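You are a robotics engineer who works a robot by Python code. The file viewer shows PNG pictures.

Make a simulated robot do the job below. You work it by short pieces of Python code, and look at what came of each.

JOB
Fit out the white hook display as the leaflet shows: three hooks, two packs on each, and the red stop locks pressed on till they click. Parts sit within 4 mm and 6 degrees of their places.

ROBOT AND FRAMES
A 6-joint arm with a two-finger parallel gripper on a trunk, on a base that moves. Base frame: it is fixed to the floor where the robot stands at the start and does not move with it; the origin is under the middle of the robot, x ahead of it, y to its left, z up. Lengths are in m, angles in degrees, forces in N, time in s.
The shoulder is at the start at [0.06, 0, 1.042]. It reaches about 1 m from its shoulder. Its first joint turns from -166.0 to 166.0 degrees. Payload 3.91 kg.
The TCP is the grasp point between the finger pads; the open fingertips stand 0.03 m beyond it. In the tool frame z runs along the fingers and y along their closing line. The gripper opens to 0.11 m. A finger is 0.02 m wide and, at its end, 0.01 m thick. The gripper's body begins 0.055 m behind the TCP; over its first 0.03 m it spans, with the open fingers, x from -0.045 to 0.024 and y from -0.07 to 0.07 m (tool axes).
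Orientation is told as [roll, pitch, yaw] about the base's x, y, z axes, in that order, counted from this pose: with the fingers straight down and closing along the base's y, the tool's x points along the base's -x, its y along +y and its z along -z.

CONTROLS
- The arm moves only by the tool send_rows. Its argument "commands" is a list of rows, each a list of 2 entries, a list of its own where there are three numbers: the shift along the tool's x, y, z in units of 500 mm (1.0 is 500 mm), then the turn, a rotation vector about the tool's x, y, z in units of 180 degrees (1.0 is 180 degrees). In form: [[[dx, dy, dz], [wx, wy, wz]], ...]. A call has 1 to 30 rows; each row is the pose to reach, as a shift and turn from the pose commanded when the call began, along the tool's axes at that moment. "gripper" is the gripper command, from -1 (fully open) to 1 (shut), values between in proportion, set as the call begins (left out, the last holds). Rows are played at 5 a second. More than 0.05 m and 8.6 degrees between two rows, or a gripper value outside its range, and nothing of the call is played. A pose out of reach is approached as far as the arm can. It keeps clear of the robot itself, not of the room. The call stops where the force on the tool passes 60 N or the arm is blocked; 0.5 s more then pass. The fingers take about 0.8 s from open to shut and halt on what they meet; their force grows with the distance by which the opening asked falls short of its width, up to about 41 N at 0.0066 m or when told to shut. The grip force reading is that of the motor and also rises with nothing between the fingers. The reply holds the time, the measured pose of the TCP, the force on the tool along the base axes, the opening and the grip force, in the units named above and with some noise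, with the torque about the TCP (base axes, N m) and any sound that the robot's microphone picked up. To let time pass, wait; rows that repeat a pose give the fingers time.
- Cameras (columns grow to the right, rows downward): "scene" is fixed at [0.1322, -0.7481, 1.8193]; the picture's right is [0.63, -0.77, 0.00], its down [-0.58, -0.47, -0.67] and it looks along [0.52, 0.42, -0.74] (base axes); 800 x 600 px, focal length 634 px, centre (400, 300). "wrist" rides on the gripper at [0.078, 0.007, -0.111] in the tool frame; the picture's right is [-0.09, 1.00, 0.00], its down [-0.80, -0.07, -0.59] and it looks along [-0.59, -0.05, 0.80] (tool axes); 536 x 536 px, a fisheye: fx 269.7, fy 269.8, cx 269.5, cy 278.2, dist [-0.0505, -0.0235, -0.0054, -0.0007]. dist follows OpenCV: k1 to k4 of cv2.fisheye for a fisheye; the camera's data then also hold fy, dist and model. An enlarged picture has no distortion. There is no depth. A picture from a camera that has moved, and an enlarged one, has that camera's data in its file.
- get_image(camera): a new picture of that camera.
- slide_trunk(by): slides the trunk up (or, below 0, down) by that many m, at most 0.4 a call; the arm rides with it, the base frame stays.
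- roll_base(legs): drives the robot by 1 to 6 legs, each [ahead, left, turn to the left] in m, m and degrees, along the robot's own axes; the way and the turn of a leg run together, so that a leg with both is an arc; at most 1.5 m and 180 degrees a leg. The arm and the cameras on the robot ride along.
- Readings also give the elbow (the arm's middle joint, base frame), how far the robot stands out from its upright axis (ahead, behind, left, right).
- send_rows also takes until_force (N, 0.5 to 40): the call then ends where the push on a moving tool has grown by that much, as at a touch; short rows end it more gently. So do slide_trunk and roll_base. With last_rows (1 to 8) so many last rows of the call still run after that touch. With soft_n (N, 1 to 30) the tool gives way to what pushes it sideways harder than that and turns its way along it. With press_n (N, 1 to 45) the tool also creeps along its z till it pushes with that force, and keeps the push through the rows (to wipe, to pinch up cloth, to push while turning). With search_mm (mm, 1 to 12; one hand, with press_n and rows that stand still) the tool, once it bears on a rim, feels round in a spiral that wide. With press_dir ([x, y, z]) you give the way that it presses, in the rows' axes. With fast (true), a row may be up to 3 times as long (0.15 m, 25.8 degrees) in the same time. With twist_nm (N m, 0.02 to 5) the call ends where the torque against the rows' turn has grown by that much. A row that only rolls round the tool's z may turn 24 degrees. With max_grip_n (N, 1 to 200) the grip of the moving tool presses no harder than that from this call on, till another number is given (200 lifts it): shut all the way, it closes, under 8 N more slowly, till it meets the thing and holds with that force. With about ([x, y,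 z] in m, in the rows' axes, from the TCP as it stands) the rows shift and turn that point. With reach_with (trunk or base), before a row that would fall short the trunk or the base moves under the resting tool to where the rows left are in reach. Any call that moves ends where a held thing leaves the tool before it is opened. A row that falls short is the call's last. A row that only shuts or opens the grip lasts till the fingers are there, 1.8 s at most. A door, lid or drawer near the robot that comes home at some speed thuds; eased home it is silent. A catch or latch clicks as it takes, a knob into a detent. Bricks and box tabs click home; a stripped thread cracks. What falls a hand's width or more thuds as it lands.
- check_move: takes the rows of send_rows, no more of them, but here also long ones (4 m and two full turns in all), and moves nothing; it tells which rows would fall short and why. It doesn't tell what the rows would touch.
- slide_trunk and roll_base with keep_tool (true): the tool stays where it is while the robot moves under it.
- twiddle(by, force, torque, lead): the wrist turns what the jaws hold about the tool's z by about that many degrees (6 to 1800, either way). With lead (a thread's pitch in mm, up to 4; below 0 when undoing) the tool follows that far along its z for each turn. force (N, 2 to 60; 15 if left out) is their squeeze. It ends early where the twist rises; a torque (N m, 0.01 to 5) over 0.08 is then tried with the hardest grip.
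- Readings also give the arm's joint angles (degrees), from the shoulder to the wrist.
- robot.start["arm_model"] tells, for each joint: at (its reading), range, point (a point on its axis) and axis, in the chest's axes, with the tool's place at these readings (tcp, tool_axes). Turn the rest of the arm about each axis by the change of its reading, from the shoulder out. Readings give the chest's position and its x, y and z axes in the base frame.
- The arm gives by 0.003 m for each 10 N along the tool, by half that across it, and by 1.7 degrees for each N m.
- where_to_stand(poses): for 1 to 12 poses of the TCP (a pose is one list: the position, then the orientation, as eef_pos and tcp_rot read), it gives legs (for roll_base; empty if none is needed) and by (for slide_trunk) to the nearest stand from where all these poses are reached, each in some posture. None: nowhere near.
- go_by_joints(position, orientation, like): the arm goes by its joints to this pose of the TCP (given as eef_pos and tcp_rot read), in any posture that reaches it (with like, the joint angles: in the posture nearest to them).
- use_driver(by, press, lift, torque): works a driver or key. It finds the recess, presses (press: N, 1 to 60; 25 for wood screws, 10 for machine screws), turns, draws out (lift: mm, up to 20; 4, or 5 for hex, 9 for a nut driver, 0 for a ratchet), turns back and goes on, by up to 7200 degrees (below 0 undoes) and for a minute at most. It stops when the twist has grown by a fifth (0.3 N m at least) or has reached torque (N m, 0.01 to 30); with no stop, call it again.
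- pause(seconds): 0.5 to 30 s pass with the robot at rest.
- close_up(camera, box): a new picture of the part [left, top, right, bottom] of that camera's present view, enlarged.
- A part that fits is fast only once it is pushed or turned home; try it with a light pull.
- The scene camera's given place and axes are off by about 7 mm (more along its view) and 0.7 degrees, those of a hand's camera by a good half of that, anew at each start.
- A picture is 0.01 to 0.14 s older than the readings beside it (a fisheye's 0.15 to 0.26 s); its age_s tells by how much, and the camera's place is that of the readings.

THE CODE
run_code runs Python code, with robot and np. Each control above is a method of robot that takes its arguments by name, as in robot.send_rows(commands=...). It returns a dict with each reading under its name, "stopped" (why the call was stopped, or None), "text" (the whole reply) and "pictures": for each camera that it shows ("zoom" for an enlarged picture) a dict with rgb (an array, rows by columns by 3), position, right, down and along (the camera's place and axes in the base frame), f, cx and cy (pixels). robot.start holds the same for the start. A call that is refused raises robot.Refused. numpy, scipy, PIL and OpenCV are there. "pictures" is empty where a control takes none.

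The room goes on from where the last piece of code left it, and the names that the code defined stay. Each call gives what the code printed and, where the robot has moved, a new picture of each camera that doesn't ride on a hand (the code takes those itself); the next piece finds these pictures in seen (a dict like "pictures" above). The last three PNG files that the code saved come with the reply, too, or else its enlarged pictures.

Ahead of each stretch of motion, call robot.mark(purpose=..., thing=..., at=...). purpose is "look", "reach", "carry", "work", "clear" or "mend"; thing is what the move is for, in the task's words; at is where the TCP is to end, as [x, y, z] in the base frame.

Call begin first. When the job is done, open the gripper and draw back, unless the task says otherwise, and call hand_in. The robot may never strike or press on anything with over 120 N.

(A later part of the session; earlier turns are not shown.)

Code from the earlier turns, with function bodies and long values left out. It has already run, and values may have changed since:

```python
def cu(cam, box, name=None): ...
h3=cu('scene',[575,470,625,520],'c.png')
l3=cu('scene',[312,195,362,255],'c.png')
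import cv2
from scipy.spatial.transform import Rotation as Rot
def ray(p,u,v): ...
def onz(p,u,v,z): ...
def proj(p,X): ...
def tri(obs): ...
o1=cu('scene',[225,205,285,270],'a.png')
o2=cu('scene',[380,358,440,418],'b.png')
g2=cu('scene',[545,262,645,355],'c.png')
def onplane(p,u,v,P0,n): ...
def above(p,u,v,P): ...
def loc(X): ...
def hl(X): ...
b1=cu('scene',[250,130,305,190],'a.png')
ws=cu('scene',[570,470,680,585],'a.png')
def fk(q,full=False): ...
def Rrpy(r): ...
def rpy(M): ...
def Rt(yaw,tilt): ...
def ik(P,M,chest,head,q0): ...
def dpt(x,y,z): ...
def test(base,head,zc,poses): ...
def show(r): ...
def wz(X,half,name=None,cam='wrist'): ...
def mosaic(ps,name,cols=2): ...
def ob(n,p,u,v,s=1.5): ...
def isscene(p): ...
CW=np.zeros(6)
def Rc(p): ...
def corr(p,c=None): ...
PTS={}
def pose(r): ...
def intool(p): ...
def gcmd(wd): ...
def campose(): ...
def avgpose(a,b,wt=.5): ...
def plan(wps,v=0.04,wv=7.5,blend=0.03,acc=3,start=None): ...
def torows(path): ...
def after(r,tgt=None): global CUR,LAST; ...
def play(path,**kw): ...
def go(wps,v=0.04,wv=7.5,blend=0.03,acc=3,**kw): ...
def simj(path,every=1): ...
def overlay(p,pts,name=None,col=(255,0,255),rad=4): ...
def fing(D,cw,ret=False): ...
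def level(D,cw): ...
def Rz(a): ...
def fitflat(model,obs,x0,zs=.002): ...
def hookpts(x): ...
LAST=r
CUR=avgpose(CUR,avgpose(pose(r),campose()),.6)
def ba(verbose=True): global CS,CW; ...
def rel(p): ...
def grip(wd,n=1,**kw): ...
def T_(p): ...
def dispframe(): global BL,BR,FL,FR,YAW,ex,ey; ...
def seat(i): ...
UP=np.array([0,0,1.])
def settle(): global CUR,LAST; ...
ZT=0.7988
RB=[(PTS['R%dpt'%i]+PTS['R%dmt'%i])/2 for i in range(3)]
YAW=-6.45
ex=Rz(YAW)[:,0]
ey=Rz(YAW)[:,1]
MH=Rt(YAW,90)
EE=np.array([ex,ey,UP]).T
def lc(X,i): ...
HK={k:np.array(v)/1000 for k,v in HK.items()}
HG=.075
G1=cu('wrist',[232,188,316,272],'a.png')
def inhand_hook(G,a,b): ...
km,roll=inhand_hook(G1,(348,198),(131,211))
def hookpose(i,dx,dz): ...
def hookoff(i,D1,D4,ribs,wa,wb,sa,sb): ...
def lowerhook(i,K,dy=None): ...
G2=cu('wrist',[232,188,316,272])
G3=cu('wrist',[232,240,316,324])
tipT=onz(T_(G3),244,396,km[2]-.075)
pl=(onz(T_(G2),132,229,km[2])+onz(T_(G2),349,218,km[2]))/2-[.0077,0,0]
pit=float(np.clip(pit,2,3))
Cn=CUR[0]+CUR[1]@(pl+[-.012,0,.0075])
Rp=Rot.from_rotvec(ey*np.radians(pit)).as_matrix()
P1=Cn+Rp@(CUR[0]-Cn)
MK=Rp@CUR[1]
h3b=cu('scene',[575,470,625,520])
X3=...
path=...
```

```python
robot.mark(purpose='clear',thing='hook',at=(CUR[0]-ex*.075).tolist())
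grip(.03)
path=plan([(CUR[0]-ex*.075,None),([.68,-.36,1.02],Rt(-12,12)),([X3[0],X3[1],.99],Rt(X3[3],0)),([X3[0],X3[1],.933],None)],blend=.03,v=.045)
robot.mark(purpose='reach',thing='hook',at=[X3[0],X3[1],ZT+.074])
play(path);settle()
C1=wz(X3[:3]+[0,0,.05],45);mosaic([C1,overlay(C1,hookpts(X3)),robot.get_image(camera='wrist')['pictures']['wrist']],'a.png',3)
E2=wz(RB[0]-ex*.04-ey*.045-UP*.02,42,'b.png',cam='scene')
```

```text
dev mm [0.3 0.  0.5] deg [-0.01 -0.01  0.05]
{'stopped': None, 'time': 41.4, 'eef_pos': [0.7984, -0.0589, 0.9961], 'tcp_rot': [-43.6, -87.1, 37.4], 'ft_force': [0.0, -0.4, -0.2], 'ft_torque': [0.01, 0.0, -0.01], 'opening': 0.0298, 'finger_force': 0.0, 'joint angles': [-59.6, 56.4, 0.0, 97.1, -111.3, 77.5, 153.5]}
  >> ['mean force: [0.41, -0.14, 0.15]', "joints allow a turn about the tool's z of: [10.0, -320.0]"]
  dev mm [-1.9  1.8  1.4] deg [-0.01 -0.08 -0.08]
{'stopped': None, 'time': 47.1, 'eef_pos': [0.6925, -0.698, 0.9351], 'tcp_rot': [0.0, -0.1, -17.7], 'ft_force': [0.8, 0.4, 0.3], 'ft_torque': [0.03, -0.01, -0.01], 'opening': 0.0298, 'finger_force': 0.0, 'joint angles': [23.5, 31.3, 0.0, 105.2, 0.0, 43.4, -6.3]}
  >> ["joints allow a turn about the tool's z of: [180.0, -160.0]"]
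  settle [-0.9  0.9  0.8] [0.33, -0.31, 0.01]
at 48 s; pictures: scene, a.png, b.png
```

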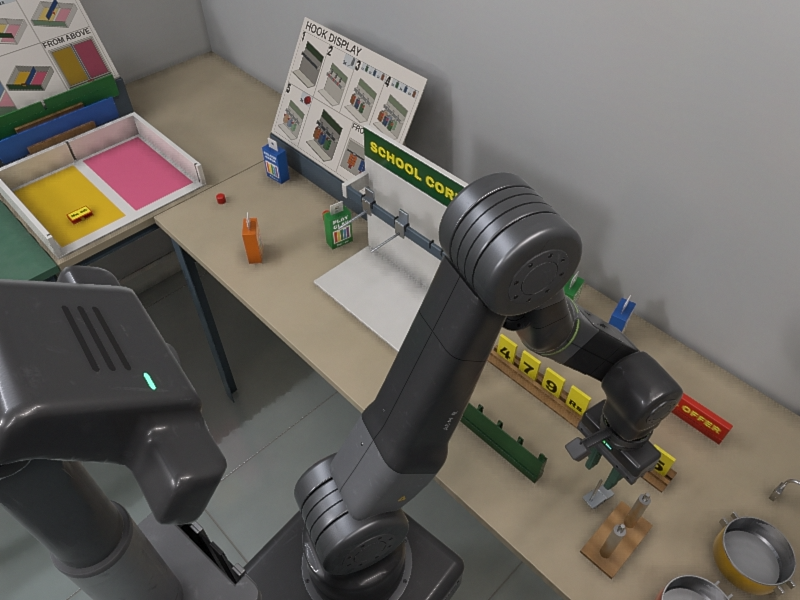

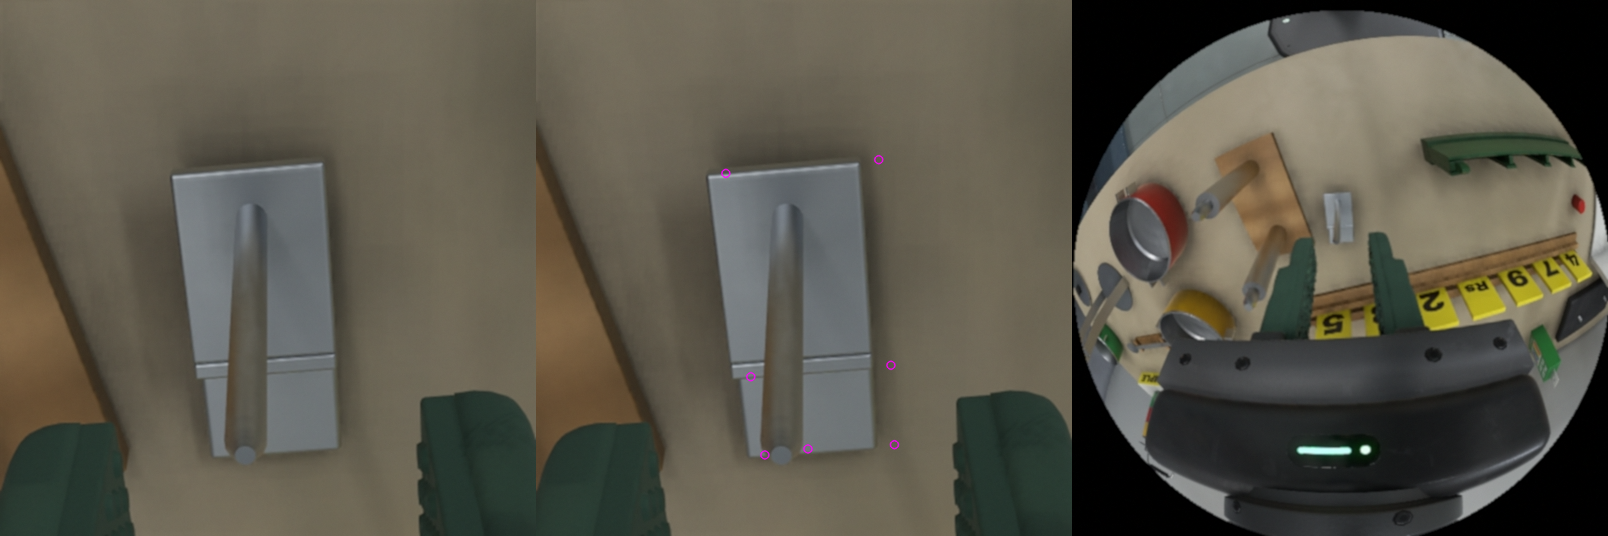

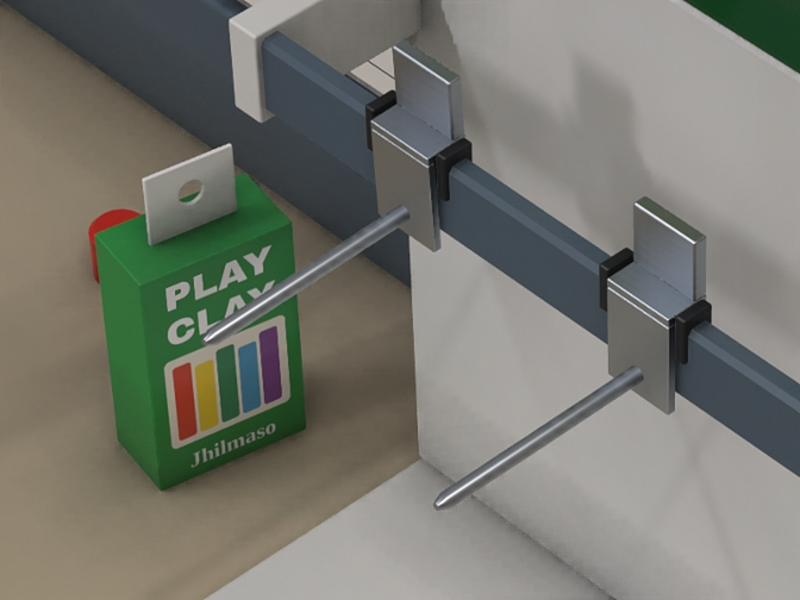

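```python
o_=dict(b=(172,176),a=(324,163),wl=(336,366),wr=(197,378),tr=(213,457),tl=(339,447),tip=(245,455))
for k,uv in dict(a=(187,328),b=(309,460),wr=(488,334),tl=(458,159),tr=(574,287),tip=(418,119)).items(): ob('H3'+k,h3,*uv,2);ob('H3'+k,C1,*o_[k])
ba(['R0pt','R1pt','R2pt','H3tip','H1tip','o1a','o2a','L']);print(fing(None,CW,True))
RB=[(PTS['R%dpt'%i]+PTS['R%dmt'%i])/2 for i in range(3)]
X=fitflat(HK,[(rel(C1),o_)],(.69,-.7,-17),zs=.0005)
wE=robot.get_image(camera='wrist')['pictures']['wrist']
print(tri([(corr(ws),519,130),(corr(wE),1247-1072,305)]),tri([(corr(ws),387,293),(corr(wE),1195-1072,215)]))
km=np.array([.0077,0,.056]);MK=MH
st=(np.array([X[0],X[1],.87]),Rt(X[3],0))
path=plan([(st[0]+UP*.13,None),([.69,-.42,1.04],Rt(-12,15)),(hookpose(2,-.05,.04),MK),(hookpose(2,-.008,.031),MK),(hookpose(2,0,0),MK)],start=st,v=.045)
simj(path,3)
for z in (.031,0):
    for q0 in ([-60,45,0,110,60,-80,-20],[-50,45,0,110,-120,80,170],[-50,45,0,110,-120,80,-170]): print(ik(hookpose(2,0,z),MH,np.array(LAST['chest position']),-.4,q0))
```

```text
CS [-2.7196 -6.4158 -8.3298  0.1023  0.3671 -3.2238] 
CW [-0.6925 -4.1656  5.5716 -2.1995  1.572   0.386 ] sd [0.3323 0.5928 0.6343 2.1101 1.9115 1.3503] cost 32.492693515629824
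 view [0.1651 0.2811 1.3122] [-0.1 -0.1 -0.   0.5 -0.2  0.3]
 view [ 0.4644 -0.1997  1.3108] [-0.2  1.7 -0.2 -1.  -0.7 -0. ]
 view [ 0.5837 -0.0405  1.0515] [ 2.1 -0.8  2.7  0.9 -0.6  0.1]
 view [ 0.6174 -0.668   1.0448] [ 0.3 -0.  -0.1 -0.5  0.6  0.1]
 view [0.6467 0.0833 1.0427] [ 1.2  0.5  0.1 -0.8  1.5  0.3]
 view [0.6547 0.0653 1.0456] [-1.3  0.3  0.1 -0.7 -0.3 -0.8]
 view [ 0.6701 -0.1261  0.9476] [-0.6 -0.1  0.4 -0.  -1.3 -0.8]
 view [ 0.682  -0.0381  0.9467] [-0.1 -0.4 -0.2  0.6 -0.1 -0.1]
H1tip [0.7236 0.0928 0.889 ] [0.8 0.7 1. ]
H3tip [ 0.6931 -0.703   0.889 ] [1.4 1.  2.5]
L2 [ 0.7838 -0.3945  0.819 ] [1.  0.7 1.2]
L3 [0.9441 0.1504 0.819 ] [1.7 1.2 1.2]
R0pt [ 0.8628 -0.0488  1.0226] [0.7 0.6 0.7]
R1pt [ 0.852  -0.1433  1.0226] [0.6 0.6 0.7]
R2pt [ 0.8414 -0.2378  1.0226] [0.6 0.6 0.8]
o1a [0.7157 0.1808 0.7991] [0.9 1.  1.2]
o2a [ 0.6325 -0.3172  0.799 ] [0.8 0.7 1.1]
[0.0097 0.0008 0.0294]
fit [  0.6944  -0.7034   0.799  -17.8552] res [-0.9  0.3 -0.5  0.4  0.3  2.  -0.4  0.9 -1.4 -0.3  1.8 -0.   0.9 -2.4
  0.4]
(array([ 0.6998, -0.7702,  0.9135]), [0.0009, 0.0009]) (array([ 0.6307, -0.7621,  0.9143]), [0.0004, 0.0004])
0 [ 0.694 -0.703  0.877] [ 24.  39.   0. 106.  -0.  35.  -6.] 9 0.0
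3 [ 0.694 -0.702  0.981] [ 24.  26.   0. 102.  -0.  51.  -6.] 7 0.0
6 [ 0.693 -0.588  1.016] [  6.  14.   0. 112.  -1.  48.  10.] 8 0.0
9 [ 0.691 -0.455  1.035] [-21.   8.   0. 118. -10.  44.  40.] 11 0.0
12 [ 0.699 -0.38   1.039] [-37.   8.   0. 128. -49.  30.  88.] 21 0.0
15 [ 0.712 -0.327  1.037] [ -39.   17.    0.  135. -108.   39.  147.] 14 0.0
18 [ 0.725 -0.273  1.036] [ -48.   33.    0.  133. -121.   68.  168.] 10 0.0
20 [ 0.742 -0.242  1.033] [ -50.   43.    0.  128. -124.   84.  172.] 6 0.012
21 [ 0.772 -0.245  1.022] [ -45.   46.    0.  125. -129.   84.  172.] 5 0.013
22 [ 0.78  -0.246  1.002] [ -44.   49.    0.  123. -129.   84.  172.] 3 0.04
23 [ 0.782 -0.246  0.995] [ -43.   50.    0.  123. -129.   84.  172.] 1 0.05
max step 24
(array([-54.8848,  42.5972,   0.    , 107.7798,  64.2073, -76.1123,
       -26.4548]), np.float64(1.0821798646659592e-13))
(array([ -42.929 ,   45.3605,    0.    ,  124.0635, -130.5301,   83.0971,
        171.9554]), np.float64(6.201432011375456e-12))
(array([ -41.0308,   49.9667,    0.    ,  126.4362, -135.3238,   91.3145,
       -172.    ]), np.float64(0.22520889686524087))
(array([-55.0331,  47.9634,   0.    , 107.3919,  63.3351, -78.3746,
       -21.9073]), np.float64(1.646441270864463e-14))
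(array([ -43.4706,   49.6669,    0.    ,  122.961 , -129.3579,   84.3454,
        172.    ]), np.float64(0.050402428575642935))
(array([ -41.7435,   54.2921,    0.    ,  125.275 , -133.8044,   92.6295,
       -172.    ]), np.float64(0.17635680858681593))
at 48 s; pictures: none, as the robot has not moved
```

```python
ch0=np.array(LAST['chest position'])
for dz in (0,-.064,-.12,-.18):
    c=ch0+UP*dz
    print(dz,np.round(ik(hookpose(2,0,0),MH,c,-.4,[-50,45,0,110,-120,80,160])[0]),np.round(ik(hookpose(2,-.075,0),MH,c,-.4,[-50,45,0,110,-120,80,160])[0]))
    for n,P,M in [('o2',[.648,-.34,.895],Rt(20,25)),('b2',[1.045,-.575,.895],Rt(94.5,25)),('b2up',[1.045,-.575,1.0],Rt(94.5,25)),('g2',[1.04,-.465,.895],Rt(94.5,25)),('pp2',RB[2]-ex*.11-UP*.04,Rt(YAW,25)),('pp0',RB[0]-ex*.03-UP*.04,Rt(YAW,25))]:
        q,e=ik(P,M,c,-.4,[-10,40,0,90,0,50,0]);print('   ',n,np.round(q),round(e,3))
```

```text
0 [ -43.   50.    0.  123. -129.   84.  172.] [ -57.   47.    0.  129. -114.   86.  172.]
    o2 [ -15.   29.    0.  128.  151.    3. -155.] 0.014
    b2 [   9.   69.    0.   35.   24.   83. -109.] 0.0
    b2up [   9.   63.    0.   31.   24.   93. -104.] 0.0
    g2 [   1.   65.    0.   42.   26.   76. -103.] 0.0
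    pp2 [-49.  27.   0. 113. -41.  32.  89.] 0.0
    pp0 [-54.  47.   0.  75. -29.  49.  78.] 0.0
-0.064 [ -43.   40.    0.  124. -130.   80.  168.] [ -56.   38.    0.  131. -117.   85.  170.]
    o2 [ -21.   17.    0.  139. -117.    1.  118.] 0.0
    b2 [   9.   65.    0.   33.   24.   89. -106.] 0.0
    b2up [   9.   60.    0.   25.   25.  100. -101.] 0.0
    g2 [   1.   61.    0.   41.   25.   82. -100.] 0.0
    pp2 [-50.  20.   0. 107. -31.  43.  78.] 0.0
    pp0 [-54.  42.   0.  71. -26.  57.  73.] 0.0
-0.12 [ -43.   31.    0.  123. -128.   73.  160.] [ -57.   28.    0.  130. -116.   80.  160.]
    o2 [-43.   6.   0. 130. -25.  23.  44.] 0.0
    b2 [   9.   62.    0.   30.   24.   94. -104.] 0.0
    b2up [  9.  59.   0.  18.  25. 107. -98.] 0.0
    g2 [  0.  58.   0.  38.  25.  87. -97.] 0.0
    pp2 [-51.  15.   0. 102. -27.  52.  71.] 0.0
    pp0 [-54.  39.   0.  66. -24.  64.  69.] 0.0
-0.18 [ -44.   22.    0.  121. -124.   67.  150.] [ -57.   19.    0.  127. -113.   75.  148.]
    o2 [-44.  -2.   0. 123. -16.  38.  35.] 0.0
    b2 [   9.   60.    0.   24.   25.  101. -101.] 0.0
    b2up [  9.  59.   0.   9.  27. 115. -93.] 0.019
    g2 [  0.  56.   0.  33.  25.  94. -94.] 0.0
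    pp2 [-51.  12.   0.  95. -24.  61.  66.] 0.0
    pp0 [-55.  37.   0.  59. -23.  72.  66.] 0.0
at 48 s; pictures: none, as the robot has not moved
```

```python
robot.mark(purpose='reach',thing='hook',at=[X[0],X[1],ZT+.074])
r=robot.slide_trunk(by=-.125,keep_tool=True);after(r);print(r['chest position'])
settle()
C1=wz(X[:3]+[0,0,.05],45);mosaic([C1,overlay(C1,hookpts(X))],'a.png')
```

```text
{'stopped': None, 'time': 50.0, 'eef_pos': [0.6915, -0.6979, 0.9351], 'tcp_rot': [0.0, -0.1, -17.7], 'ft_force': [-0.2, 0.3, 0.1], 'ft_torque': [-0.01, -0.02, 0.0], 'opening': 0.0298, 'finger_force': 0.1, 'joint angles': [23.4, 18.7, 0.0, 97.4, 0.0, 63.8, -6.2]}
[0.2986, -0.4803, 0.9205]
  settle [-0.1  0.1 -0.4] [-0.09, 0.25, 0.01]
at 51 s; pictures: scene, a.png
```

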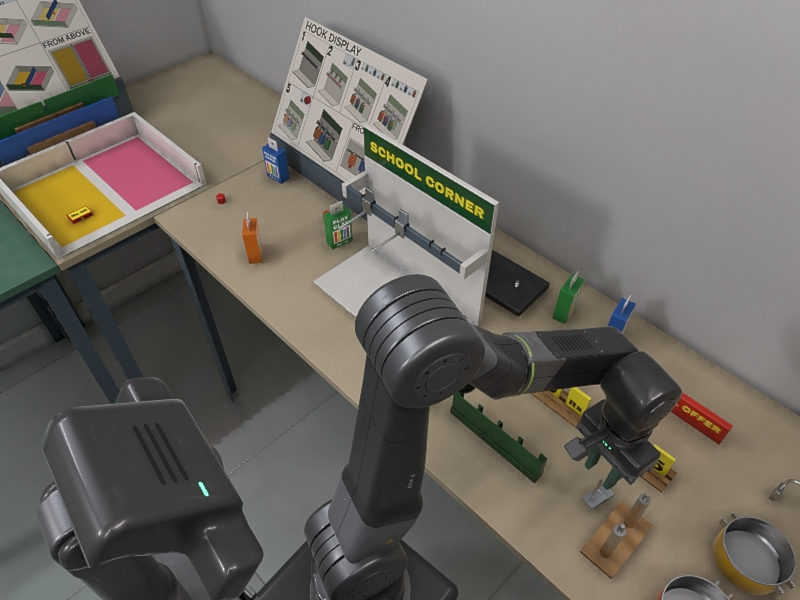

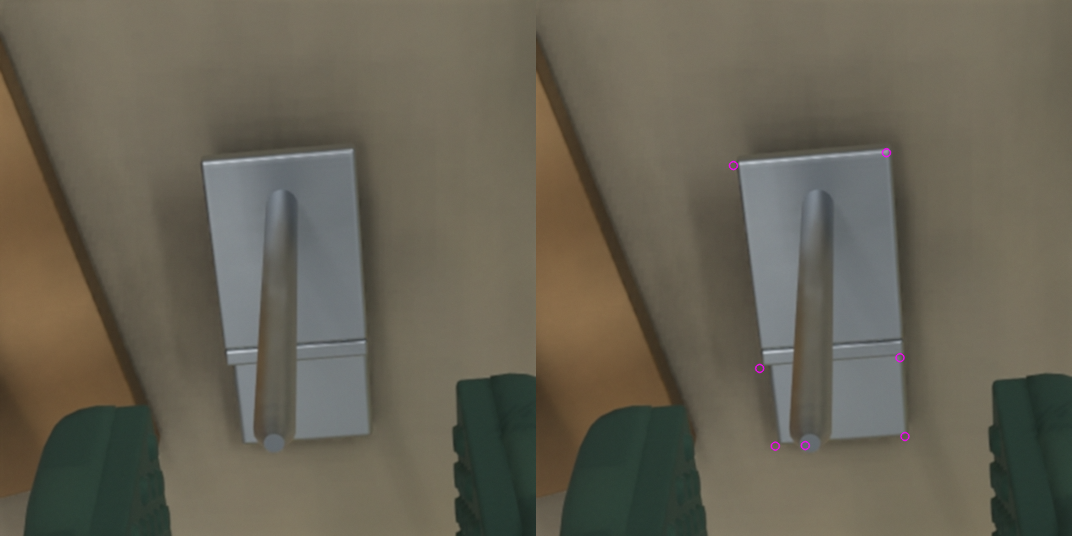

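```python
ZT=.799
X=fitflat(HK,[(rel(C1),dict(b=(202,162),a=(354,149),wl=(367,353),wr=(228,365),tr=(245,443),tl=(371,433),tip=(274,443)))],(.69,-.7,-17),zs=.0005)
robot.mark(purpose='reach',thing='hook',at=[X[0],X[1],ZT+HG])
go([([X[0],X[1],.915],Rt(X[3],0)),([X[0],X[1],ZT+HG],None)],v=.015)
grip(0)
G1=cu('wrist',[232,188,316,272]);G3=cu('wrist',[232,240,316,324]);mosaic([G1,G3],'a.png')
```

```text
fit [  0.6945  -0.7031   0.7992 -17.7039] res [-0.8  0.7 -0.1  0.5  0.6  1.2 -0.3  0.3 -1.7 -0.   1.7 -0.   0.5 -2.
  0.4]
  dev mm [-0.1  0.1  0.2] deg [-0.03 -0.14 -0.04]
{'stopped': None, 'time': 52.5, 'eef_pos': [0.6947, -0.7037, 0.8743], 'tcp_rot': [0.0, -0.1, -17.7], 'ft_force': [-0.3, -0.1, 0.3], 'ft_torque': [0.03, 0.02, -0.03], 'opening': 0.0298, 'finger_force': 0.1, 'joint angles': [24.0, 24.9, 0.0, 101.1, 0.0, 53.9, -6.8]}
  >> ["joints allow a turn about the tool's z of: [180.0, -160.0]"]
  dev mm [-0.6  0.1  0.1] deg [-0.02  0.01  0.01]
{'stopped': None, 'time': 53.5, 'eef_pos': [0.6947, -0.7034, 0.8748], 'tcp_rot': [0.0, -0.1, -17.7], 'ft_force': [0.9, 0.0, 0.1], 'ft_torque': [0.0, 0.02, -0.03], 'opening': 0.0039, 'finger_force': 41.2, 'joint angles': [23.9, 24.8, 0.0, 101.1, 0.0, 54.0, -6.7]}
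  >> ['mean force: [0.0, -0.11, -0.05]', "joints allow a turn about the tool's z of: [180.0, -160.0]"]
at 54 s; pictures: scene, a.png
```

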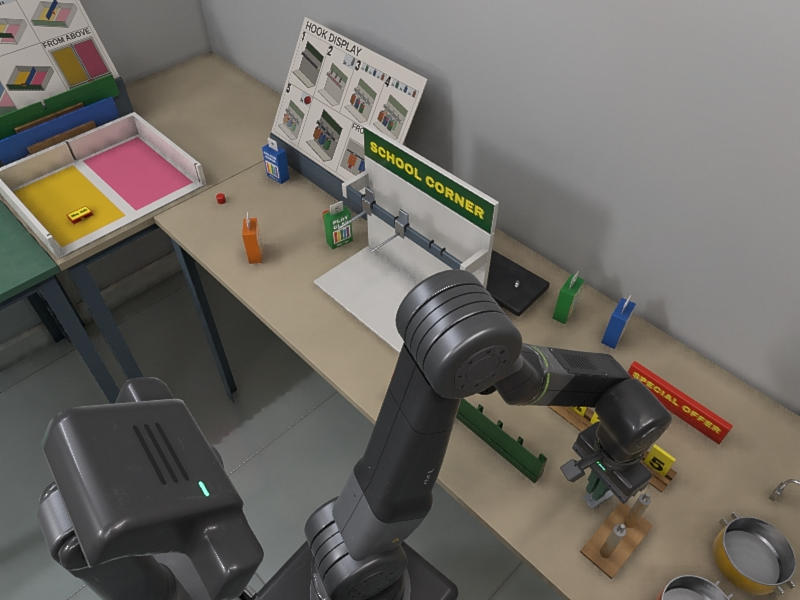

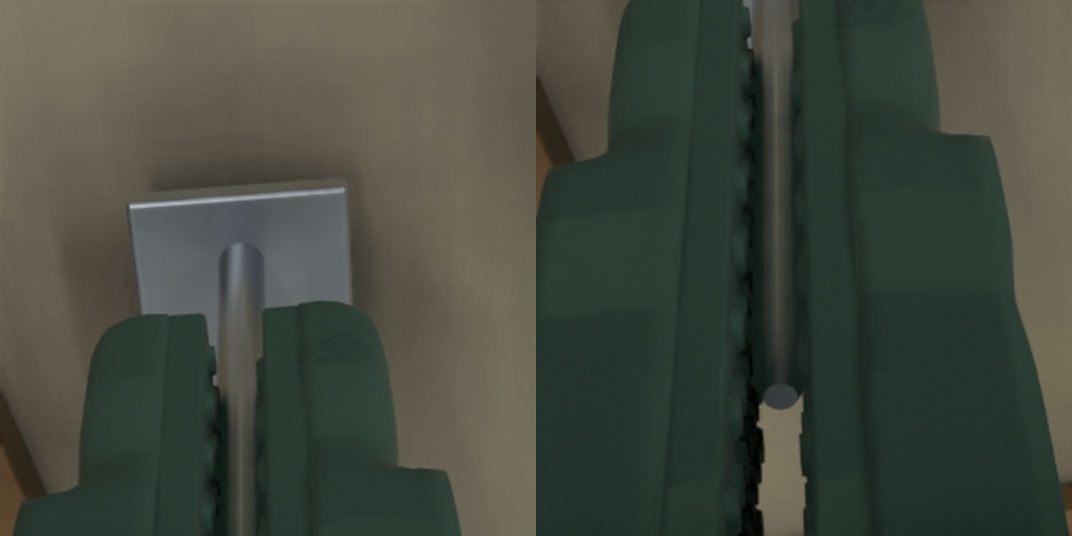

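```python
km,roll=inhand_hook(G1,(346,188),(127,205))
MK=MH@Rz(-roll-.4)
path=plan([(CUR[0]+UP*.13,None),([.69,-.44,1.045],Rt(-14,15)),(hookpose(2,-.05,.042),MK),(hookpose(2,-.007,.031),MK)],v=.045)
simj(path,4);t=robot.check_move(commands=torows(path))['text'];print(t)
assert t.startswith('every')
robot.mark(purpose='carry',thing='hook',at=hookpose(2,0,0).tolist())
play(path);settle()
RIBS=[v for k,v in PTS.items() if k[0]=='R']
D1=cu('wrist',[237,180,307,250]);mosaic([D1,overlay(D1,RIBS)],'a.png')
D4=wz(RB[2]-ex*.006+UP*.004,20,'b.png',cam='scene')
```

```text
inhand [ 0.0074 -0.      0.0601] 0.023697835829240486 0.2872242298333645
0 [ 0.694 -0.703  0.882] [ 24.  24.   0. 101.  -0.  55.  -6.] 1 0.0
4 [ 0.694 -0.677  1.008] [20. 12.  0. 92.  0. 74. -3.] 4 0.0
8 [ 0.691 -0.501  1.036] [-11.  -1.   0. 102.  -5.  68.  27.] 9 0.0
12 [ 0.7   -0.388  1.043] [-40.  -5.   0. 114. -33.  52.  68.] 12 0.0
16 [ 0.715 -0.309  1.04 ] [-50.   4.   0. 127. -89.  50. 123.] 13 0.0
20 [ 0.743 -0.242  1.033] [ -50.   23.    0.  125. -120.   73.  152.] 5 0.0
22 [ 0.771 -0.245  1.026] [ -45.   25.    0.  123. -124.   71.  154.] 1 0.0
max step 15
every row is in reach
  dev mm [ 0.6 -1.9 -0.6] deg [ 0.14  0.35 -0.24]
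{'stopped': None, 'time': 59.2, 'eef_pos': [0.7722, -0.2472, 1.0261], 'tcp_rot': [-60.7, -89.3, 54.0], 'ft_force': [-0.1, 0.7, -0.8], 'ft_torque': [0.0, -0.03, 0.04], 'opening': 0.0039, 'finger_force': 41.1, 'joint angles': [-44.8, 24.9, 0.0, 123.3, -124.3, 70.3, 153.6]}
  >> ["joints allow a turn about the tool's z of: [10.0, -320.0]"]
  settle [ 1.8 -1.8 -0.4] [0.17, 0.23, -0.39]
at 60 s; pictures: scene, a.png, b.png
```

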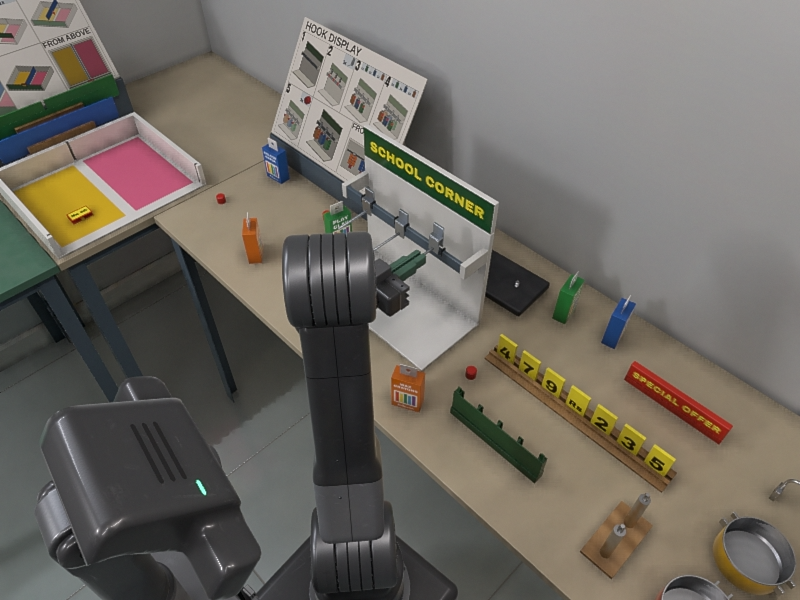

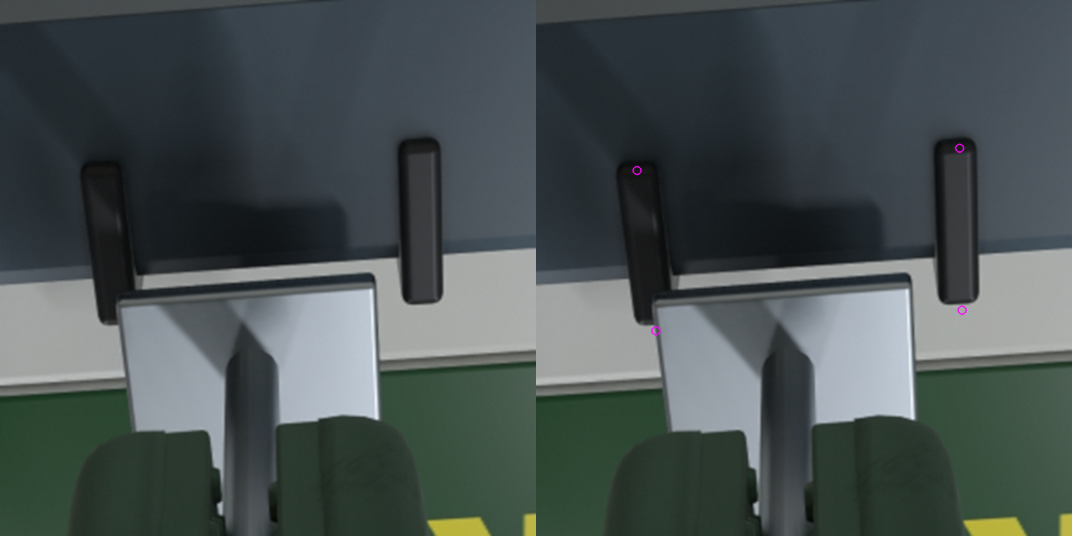

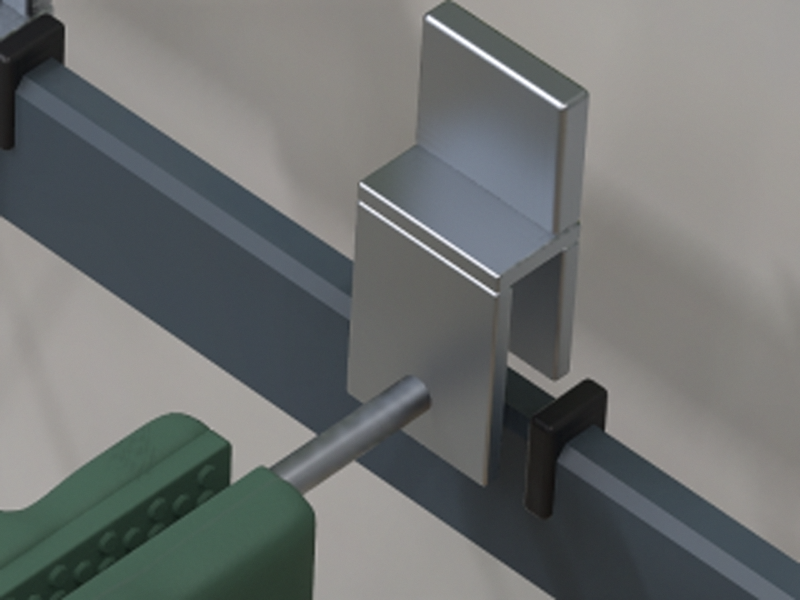

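```python
rb=dict(pt=(423,302),pb=(419,142),mt=(117,323),mb=(101,165))
K=hookoff(2,D1,D4,rb,(375,284),(118,303),(347,392),(485,487))
for k,uv in rb.items(): ob('R2'+k,D1,*uv,2.5)
d=(K-RB[2])@EE
P1=CUR[0]+ex*(-.0021-d[0])-ey*d[1]
go([(P1,MK),(P1+UP*(-.008-d[2]),MK)],v=.005,blend=.003,acc=2)
D1=cu('wrist',[237,180,307,250],'a.png')
D4=wz(RB[2]-ex*.006+UP*.004,20,'b.png',cam='scene')
```

```text
camshift [-1.5647  0.3764  0.0186] [0.0, 0.0] [0.0001, 0.0001] plate [-8.4 -1.9 -5.8] roll -0.14278411796130064 by kinematics [-7.7 -1.8 -5. ]
  dev mm [0.6 0.3 0.7] deg [-0.09 -0.31  0.15]
{'stopped': None, 'time': 60.7, 'eef_pos': [0.7805, -0.245, 1.0242], 'tcp_rot': [-110.0, -89.2, 103.7], 'ft_force': [0.1, -0.4, -1.2], 'ft_torque': [0.0, 0.03, -0.04], 'opening': 0.0039, 'finger_force': 41.8, 'joint angles': [-43.6, 25.8, 0.0, 122.7, -126.3, 70.4, 154.4]}
  >> ["joints allow a turn about the tool's z of: [10.0, -320.0]"]
at 61 s; pictures: scene, a.png, b.png
```

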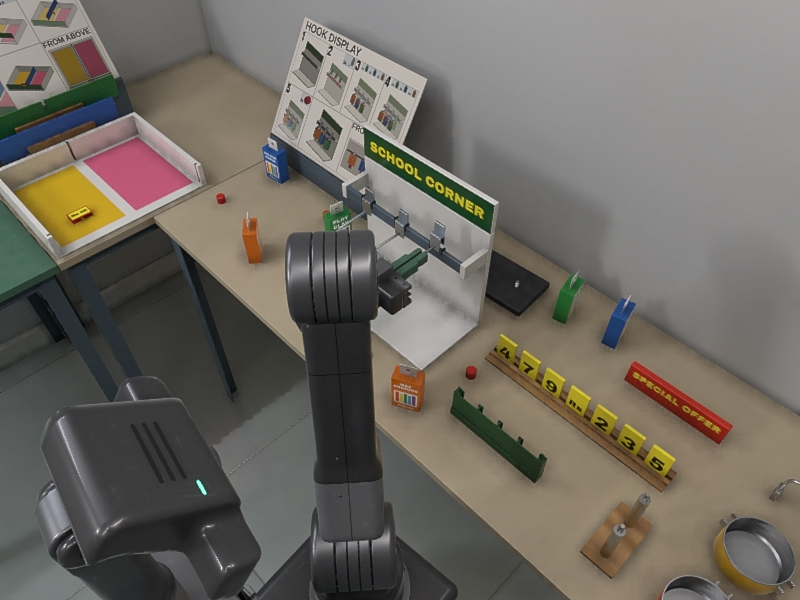

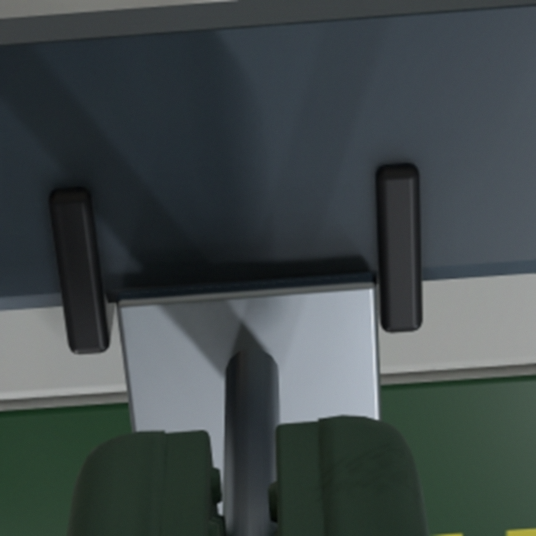

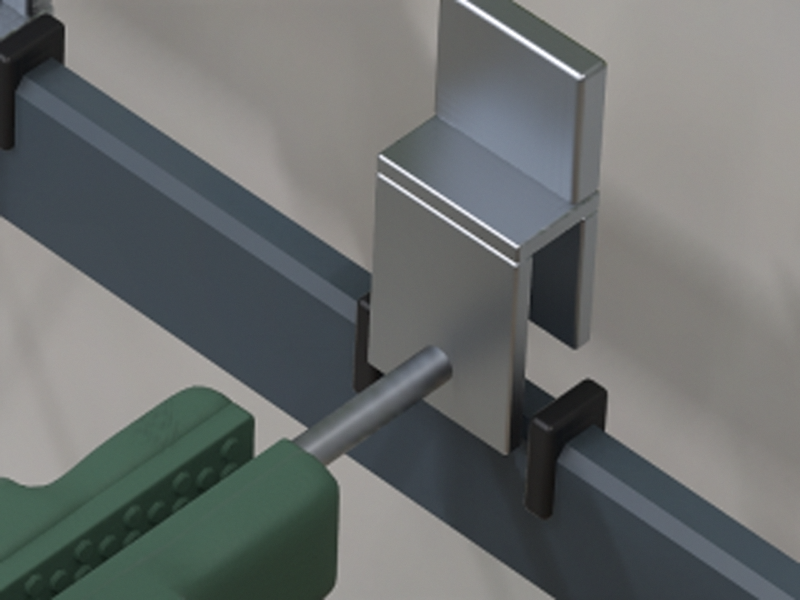

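```python
K=hookoff(2,D1,D4,dict(pt=(402,330),pb=(397,167),mt=(90,352),mb=(70,190)),(375,284),(118,303),(368,361),(505,456))
d=(K-RB[2])@EE
P1=CUR[0]-ey*.0006+ex*np.clip(-.0024-d[0],-.001,.0005);dn=.035-.0078;MK=CUR[1]
robot.mark(purpose='carry',thing='hook',at=(P1-UP*dn).tolist())
path=[(P1-UP*k,MK) for k in (.0008,.0024,.0045,.007,.011,.0155,.020,.024,dn-.001,dn,dn+.0008,dn+.0016,dn+.0024)]
r=play(path,until_force=4)
E1=wz(RB[2]-ex*.006-UP*.008,17,'a.png',cam='scene')
```

```text
camshift [-0.4608 -0.2196  0.4393] [0.0001, 0.0001] [0.0001, 0.0001] plate [-2.4  0.4 -5.9] roll -0.0009011922669361417 by kinematics [-1.1  0.5 -6.4]
  dev mm [-1.1 -0.6  0.7] deg [-0.12 -0.28  0.16]
{'stopped': None, 'time': 63.7, 'eef_pos': [0.7781, -0.2469, 0.9952], 'tcp_rot': [-120.8, -89.0, 114.5], 'ft_force': [0.5, -0.2, 1.1], 'ft_torque': [-0.04, -0.08, -0.02], 'opening': 0.0039, 'finger_force': 40.8, 'joint angles': [-43.2, 30.2, 0.0, 123.8, -128.2, 73.7, 159.2]}
  >> ["joints allow a turn about the tool's z of: [10.0, -330.0]"]
at 64 s; pictures: scene, a.png
```

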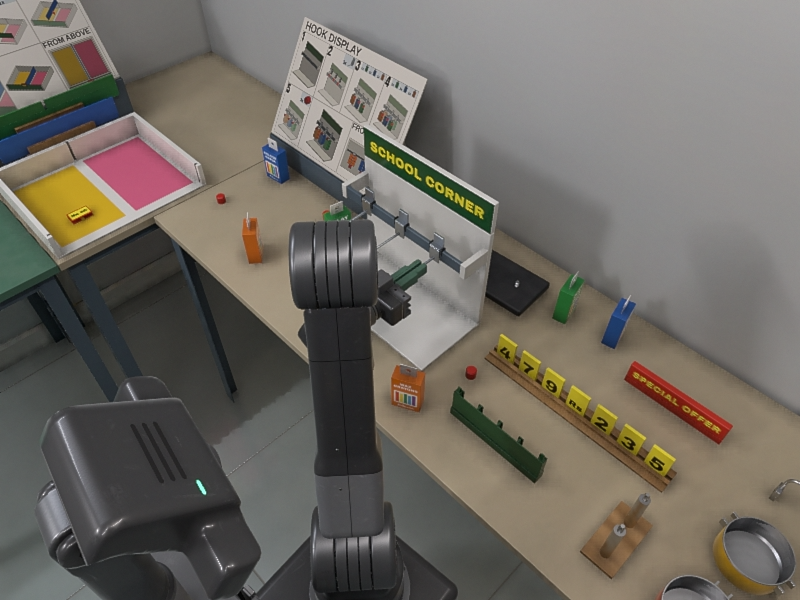

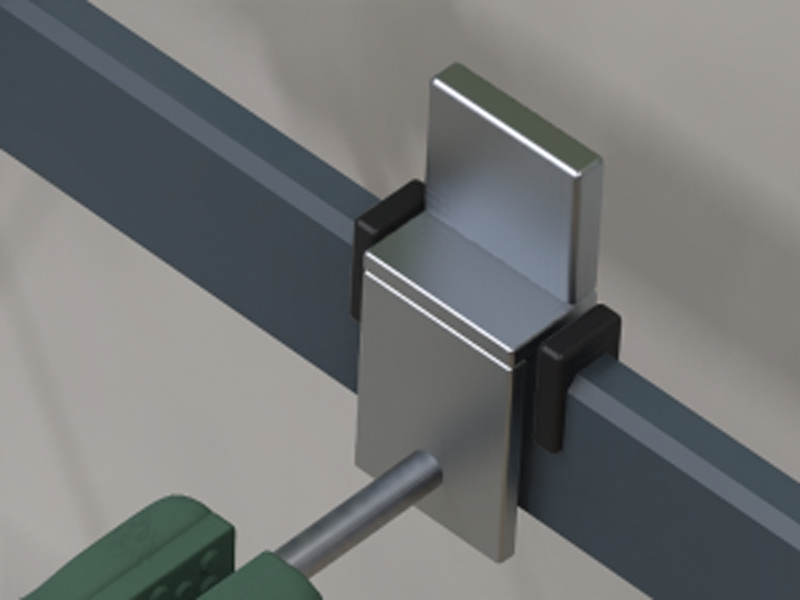

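```python
print([lc(onplane(corr(E1),*uv,RB[2]-ex*.0025,ex),2) for uv in [(366,272),(511,367)]])
T=np.array([PTS['o2T%d'%i] for i in range(4)]);print([np.linalg.norm(T[i]-T[i-1]) for i in range(4)],T[:,2]-ZT)
tx,wy,ph=.0148,.0277,.0895
PK={'fl':(-tx,wy,ph),'fr':(-tx,-wy,ph),'br':(tx,-wy,ph),'bl':(tx,wy,ph),'Fl':(-tx,wy,0),'Fr':(-tx,-wy,0),'Br':(tx,-wy,0),'Bl':(tx,wy,0),'hole':(-.001,0,ph+.0165),'tl':(0,.0157,ph+.0285),'tr':(0,-.0157,ph+.0285)}
PK={k:np.array(v) for k,v in PK.items()}
def packpts(x): return [x[:3]+Rz(x[3])@m for m in PK.values()]
PP={}
PP['o2']=fitflat(PK,[(o2,dict(fl=(212,196),fr=(506,277),br=(554,150),bl=(264,70),Fl=(217,466),Fr=(494,545),hole=(383,125),tl=(301,60),tr=(471,104)))],(.65,-.34,20),.0002)
PP['g2']=fitflat(PK,[(g2,dict(bl=(176,181),fl=(261,219),fr=(334,116),br=(249,79),Bl=(124,365),Fl=(206,403)))],(1.03,-.46,94),.0002)
PP['b2']=fitflat(PK,[(g2,dict(bl=(509,341),fl=(600,381),fr=(666,270),br=(576,230),Bl=(439,522),Fl=(528,563)))],(1.03,-.57,94),.0002)
PP['o1']=fitflat(PK,[(o1,dict(fr=(281,276),br=(405,269),bl=(416,118),fl=(294,126),Fr=(345,543),Br=(464,536)))],(.74,.18,-45),.0002)
PP['g1']=fitflat(PK,[(l3,dict(fr=(264,187),br=(328,260),bl=(539,171),fl=(472,102),Fr=(295,479),Br=(357,547),Bl=(559,460)))],(.9,.06,-107),.0002)
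PP['b1']=fitflat(PK,[(b1,dict(fl=(244,176),fr=(393,258),br=(480,206),Fl=(297,461),Fr=(441,543),Br=(523,489),hole=(349,138)))],(.98,.35,0),.0002)
TILT=25
def packgrip(x,back=0):
    M=Rt(x[3],TILT);return np.array([x[0],x[1],ZT])+Rz(x[3])@[-.0075,0,ph+.001]-M[:,2]*back,M
path=plan([(CUR[0]-ex*.07,None),packgrip(PP['o2'],.11),packgrip(PP['o2'],.05)],blend=.02)
simj(path,1);print(robot.check_move(commands=torows(path))['text'])
```

```text
[array([-2.5, 12.1, -3.7]), array([ -2.5, -11.2,  -3. ])]
[np.float64(0.029246563205243804), np.float64(0.055510745982536996), np.float64(0.029436212827102202), np.float64(0.05558725246645634)] [0.0891 0.0893 0.089  0.0893]
fit [ 0.6557 -0.3379  0.7989 20.9756] res [ 0.2  0.9  0.2  1.   0.3 -1.   0.6  0.4 -1.1  2.5 -0.4  2.8  0.2 -1.5
  0.7 -3.3 -0.8 -1.7 -0.5]
fit [ 1.0444 -0.4564  0.799  94.5812] res [-1.1 -0.3  1.   1.4  0.7 -0.7  0.  -1.6 -0.4 -0.1 -0.2  1.2 -0.1]
fit [ 1.0506 -0.5678  0.799  95.0941] res [-0.6 -0.8  1.9  1.3  1.3 -1.  -0.5 -1.1 -0.7  0.5 -1.5  1.  -0.2]
fit [  0.7455   0.19     0.799  -44.7866] res [-1.3  0.9  0.1 -0.4  0.3 -0.6  0.1 -0.7  0.1  1.   0.8 -0.3 -0.1]
fit [   0.9034    0.0703    0.799  -106.7578] res [-1.1  1.2 -0.7 -0.6 -0.4 -0.3  0.7 -0.5  0.7 -1.5  0.7  1.7  0.2 -0.1
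 -0.1]
fit [ 0.9835  0.3664  0.799  -0.2317] res [-0.3 -0.3  0.1 -0.4 -1.  -1.2  0.4  0.4  0.6  1.1  0.7  1.7 -0.4 -1.4
 -0.2]
0 [ 0.772 -0.245  0.994] [ -45.   30.    0.  124. -127.   74.  159.] 1 0.0
1 [ 0.753 -0.243  0.994] [ -48.   29.    0.  126. -124.   76.  159.] 3 0.0
2 [ 0.721 -0.24   0.994] [ -53.   28.    0.  129. -119.   79.  159.] 6 0.0
3 [ 0.701 -0.247  0.994] [ -56.   24.    0.  132. -116.   74.  156.] 5 0.0
4 [ 0.691 -0.259  0.993] [ -55.   18.    0.  134. -115.   65.  151.] 9 0.0
5 [ 0.68  -0.271  0.993] [ -54.   12.    0.  135. -112.   56.  144.] 9 0.0
6 [ 0.669 -0.284  0.992] [ -53.    6.    0.  136. -106.   47.  135.] 9 0.0
7 [ 0.658 -0.296  0.992] [-53.   1.   0. 136. -95.  39. 122.] 13 0.0
8 [ 0.648 -0.308  0.991] [-54.  -4.   0. 135. -79.  36. 105.] 17 0.0
9 [ 0.637 -0.321  0.991] [-55.  -8.   0. 133. -60.  36.  86.] 19 0.0
10 [ 0.626 -0.333  0.99 ] [-55. -11.   0. 130. -42.  39.  67.] 19 0.0
11 [ 0.616 -0.345  0.99 ] [-53. -13.   0. 127. -27.  43.  49.] 17 0.0
12 [ 0.609 -0.355  0.984] [-49. -13.   0. 124. -16.  47.  37.] 13 0.0
13 [ 0.619 -0.352  0.958] [-47.  -8.   0. 126. -16.  41.  36.] 6 0.0
14 [ 0.626 -0.349  0.941] [-46.  -5.   0. 127. -17.  36.  36.] 5 0.0
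15 [ 0.629 -0.348  0.935] [-45.  -4.   0. 128. -18.  34.  37.] 2 0.0
max step 19
every row is in reach
at 64 s; pictures: scene
```

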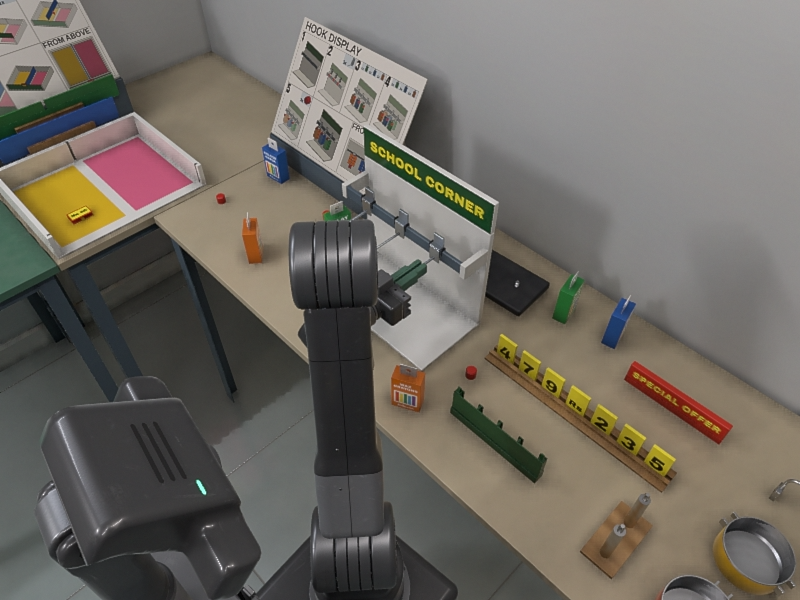

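```python
robot.mark(purpose='clear',thing='hook',at=(CUR[0]-ex*.07).tolist())
grip(.025)
robot.mark(purpose='reach',thing='orange pack',at=packgrip(PP['o2'])[0].tolist())
go([(CUR[0]-ex*.07,None),packgrip(PP['o2'],.10),packgrip(PP['o2'],.045)],blend=.02,gripper=gcmd(.076));settle()
def packlook(k):
    C=wz(PP[k][:3]+[0,0,.075],62);mosaic([C,overlay(rel(C),packpts(PP[k]))],'a.png');return C
C1=packlook('o2')
E2=wz(RB[1]-ex*.04-UP*.02,66,'b.png',cam='scene')
```

```text
dev mm [-0.1  0.7  0.2] deg [-0.05 -0.13  0.13]
{'stopped': None, 'time': 64.5, 'eef_pos': [0.7782, -0.2462, 0.9946], 'tcp_rot': [-118.5, -89.1, 112.4], 'ft_force': [-0.1, 0.1, 0.2], 'ft_torque': [-0.04, 0.0, 0.01], 'opening': 0.0245, 'finger_force': 0.1, 'joint angles': [-43.3, 30.3, 0.0, 123.9, -128.1, 73.8, 159.2]}
  >> ['mean force: [-0.09, 0.16, 0.9]', "joints allow a turn about the tool's z of: [10.0, -330.0]"]
  dev mm [-0.2  0.8 -1.2] deg [ 0.07  0.15 -0.17]
{'stopped': None, 'time': 68.7, 'eef_pos': [0.631, -0.348, 0.9288], 'tcp_rot': [0.1, -24.9, 20.8], 'ft_force': [-0.2, 0.3, -0.1], 'ft_torque': [-0.04, 0.01, 0.04], 'opening': 0.0758, 'finger_force': 0.1, 'joint angles': [-44.9, -2.8, 0.0, 127.4, -17.6, 33.6, 36.5]}
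  >> ["joints allow a turn about the tool's z of: [130.0, -210.0]"]
  settle [-0.1  0.4 -0.6] [0.61, 0.09, 0.41]
at 69 s; pictures: scene, a.png, b.png
```

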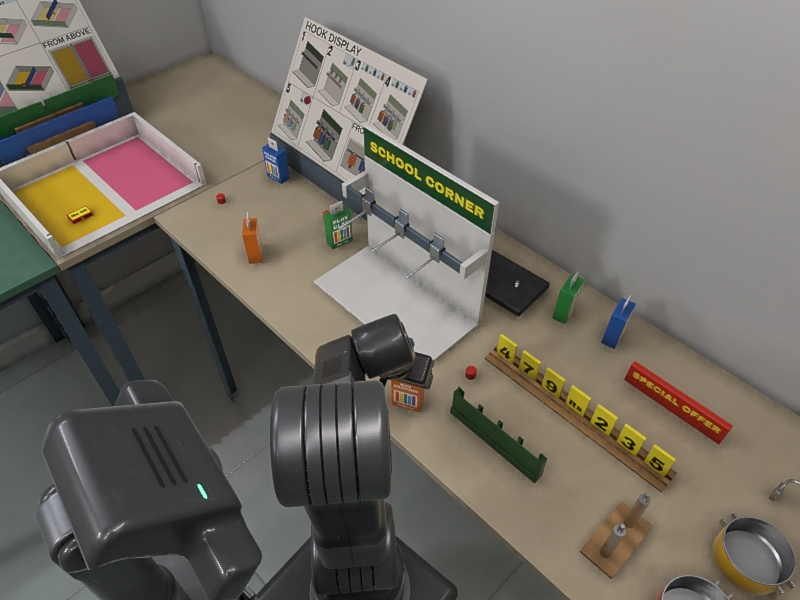

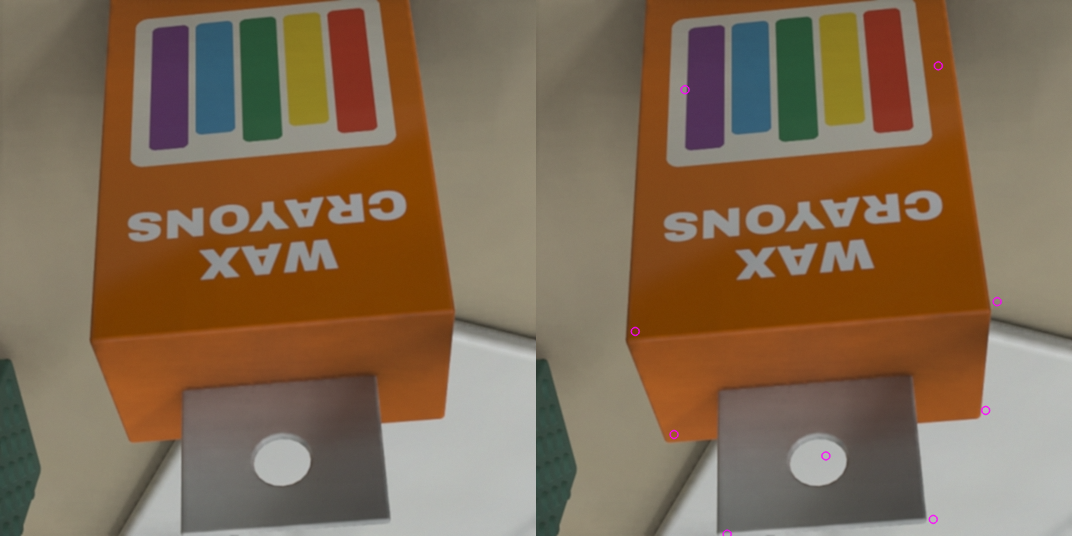

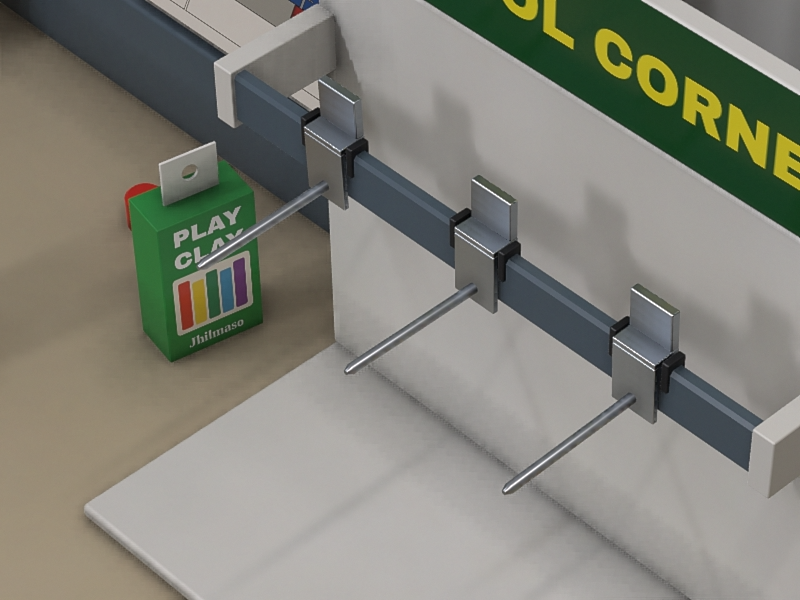

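```python
TP=[wz(RB[i]-ex*.077-UP*.0275,6,cam='scene') for i in range(3)]
mosaic([cv2.resize(p['rgb'],(400,300),interpolation=cv2.INTER_AREA) for p in TP],'b.png',3)
o_=dict(fr=(90,340),fl=(455,309),bl=(444,417),br=(131,442))
PP['o2']=fitflat(PK,[(rel(C1),dict(o_,hole=(281,459)))],(.65,-.34,20),.0002)
for k,n in dict(fl=0,fr=1,br=2,bl=3).items(): ob('o2T%d'%n,C1,*o_[k])
go([packgrip(PP['o2'])],v=.015)
grip(0,max_grip_n=15)
G1=cu('wrist',[192,220,352,380],'a.png')
```

```text
fit [ 0.6571 -0.3387  0.7994 21.1407] res [ 2.  -1.3 -2.8 -0.6 -1.5 -1.2  1.1 -1.8  1.2  3.2  2.1]
  dev mm [1.4 1.1 0.1] deg [0.06 0.12 0.08]
{'stopped': None, 'time': 71.1, 'eef_pos': [0.6524, -0.3404, 0.8899], 'tcp_rot': [0.1, -24.9, 21.2], 'ft_force': [0.7, 0.1, 0.5], 'ft_torque': [0.02, 0.02, 0.0], 'opening': 0.0758, 'finger_force': 0.0, 'joint angles': [-41.7, 6.0, 0.0, 129.2, -21.7, 22.7, 38.5]}
  >> ["joints allow a turn about the tool's z of: [130.0, -210.0]"]
  dev mm [0.5 0.7 0.2] deg [-0.03 -0.03  0.09]
{'stopped': None, 'time': 73.4, 'eef_pos': [0.6522, -0.3403, 0.8901], 'tcp_rot': [0.0, -25.0, 21.3], 'ft_force': [-0.2, -0.1, 0.6], 'ft_torque': [-0.01, -0.02, 0.04], 'opening': 0.0551, 'finger_force': 11.8, 'joint angles': [-41.8, 5.9, 0.0, 129.2, -21.9, 22.7, 38.7]}
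  >> ['mean force: [0.05, -0.07, 0.21]', "joints allow a turn about the tool's z of: [130.0, -210.0]"]
at 73 s; pictures: scene, b.png, a.png
```

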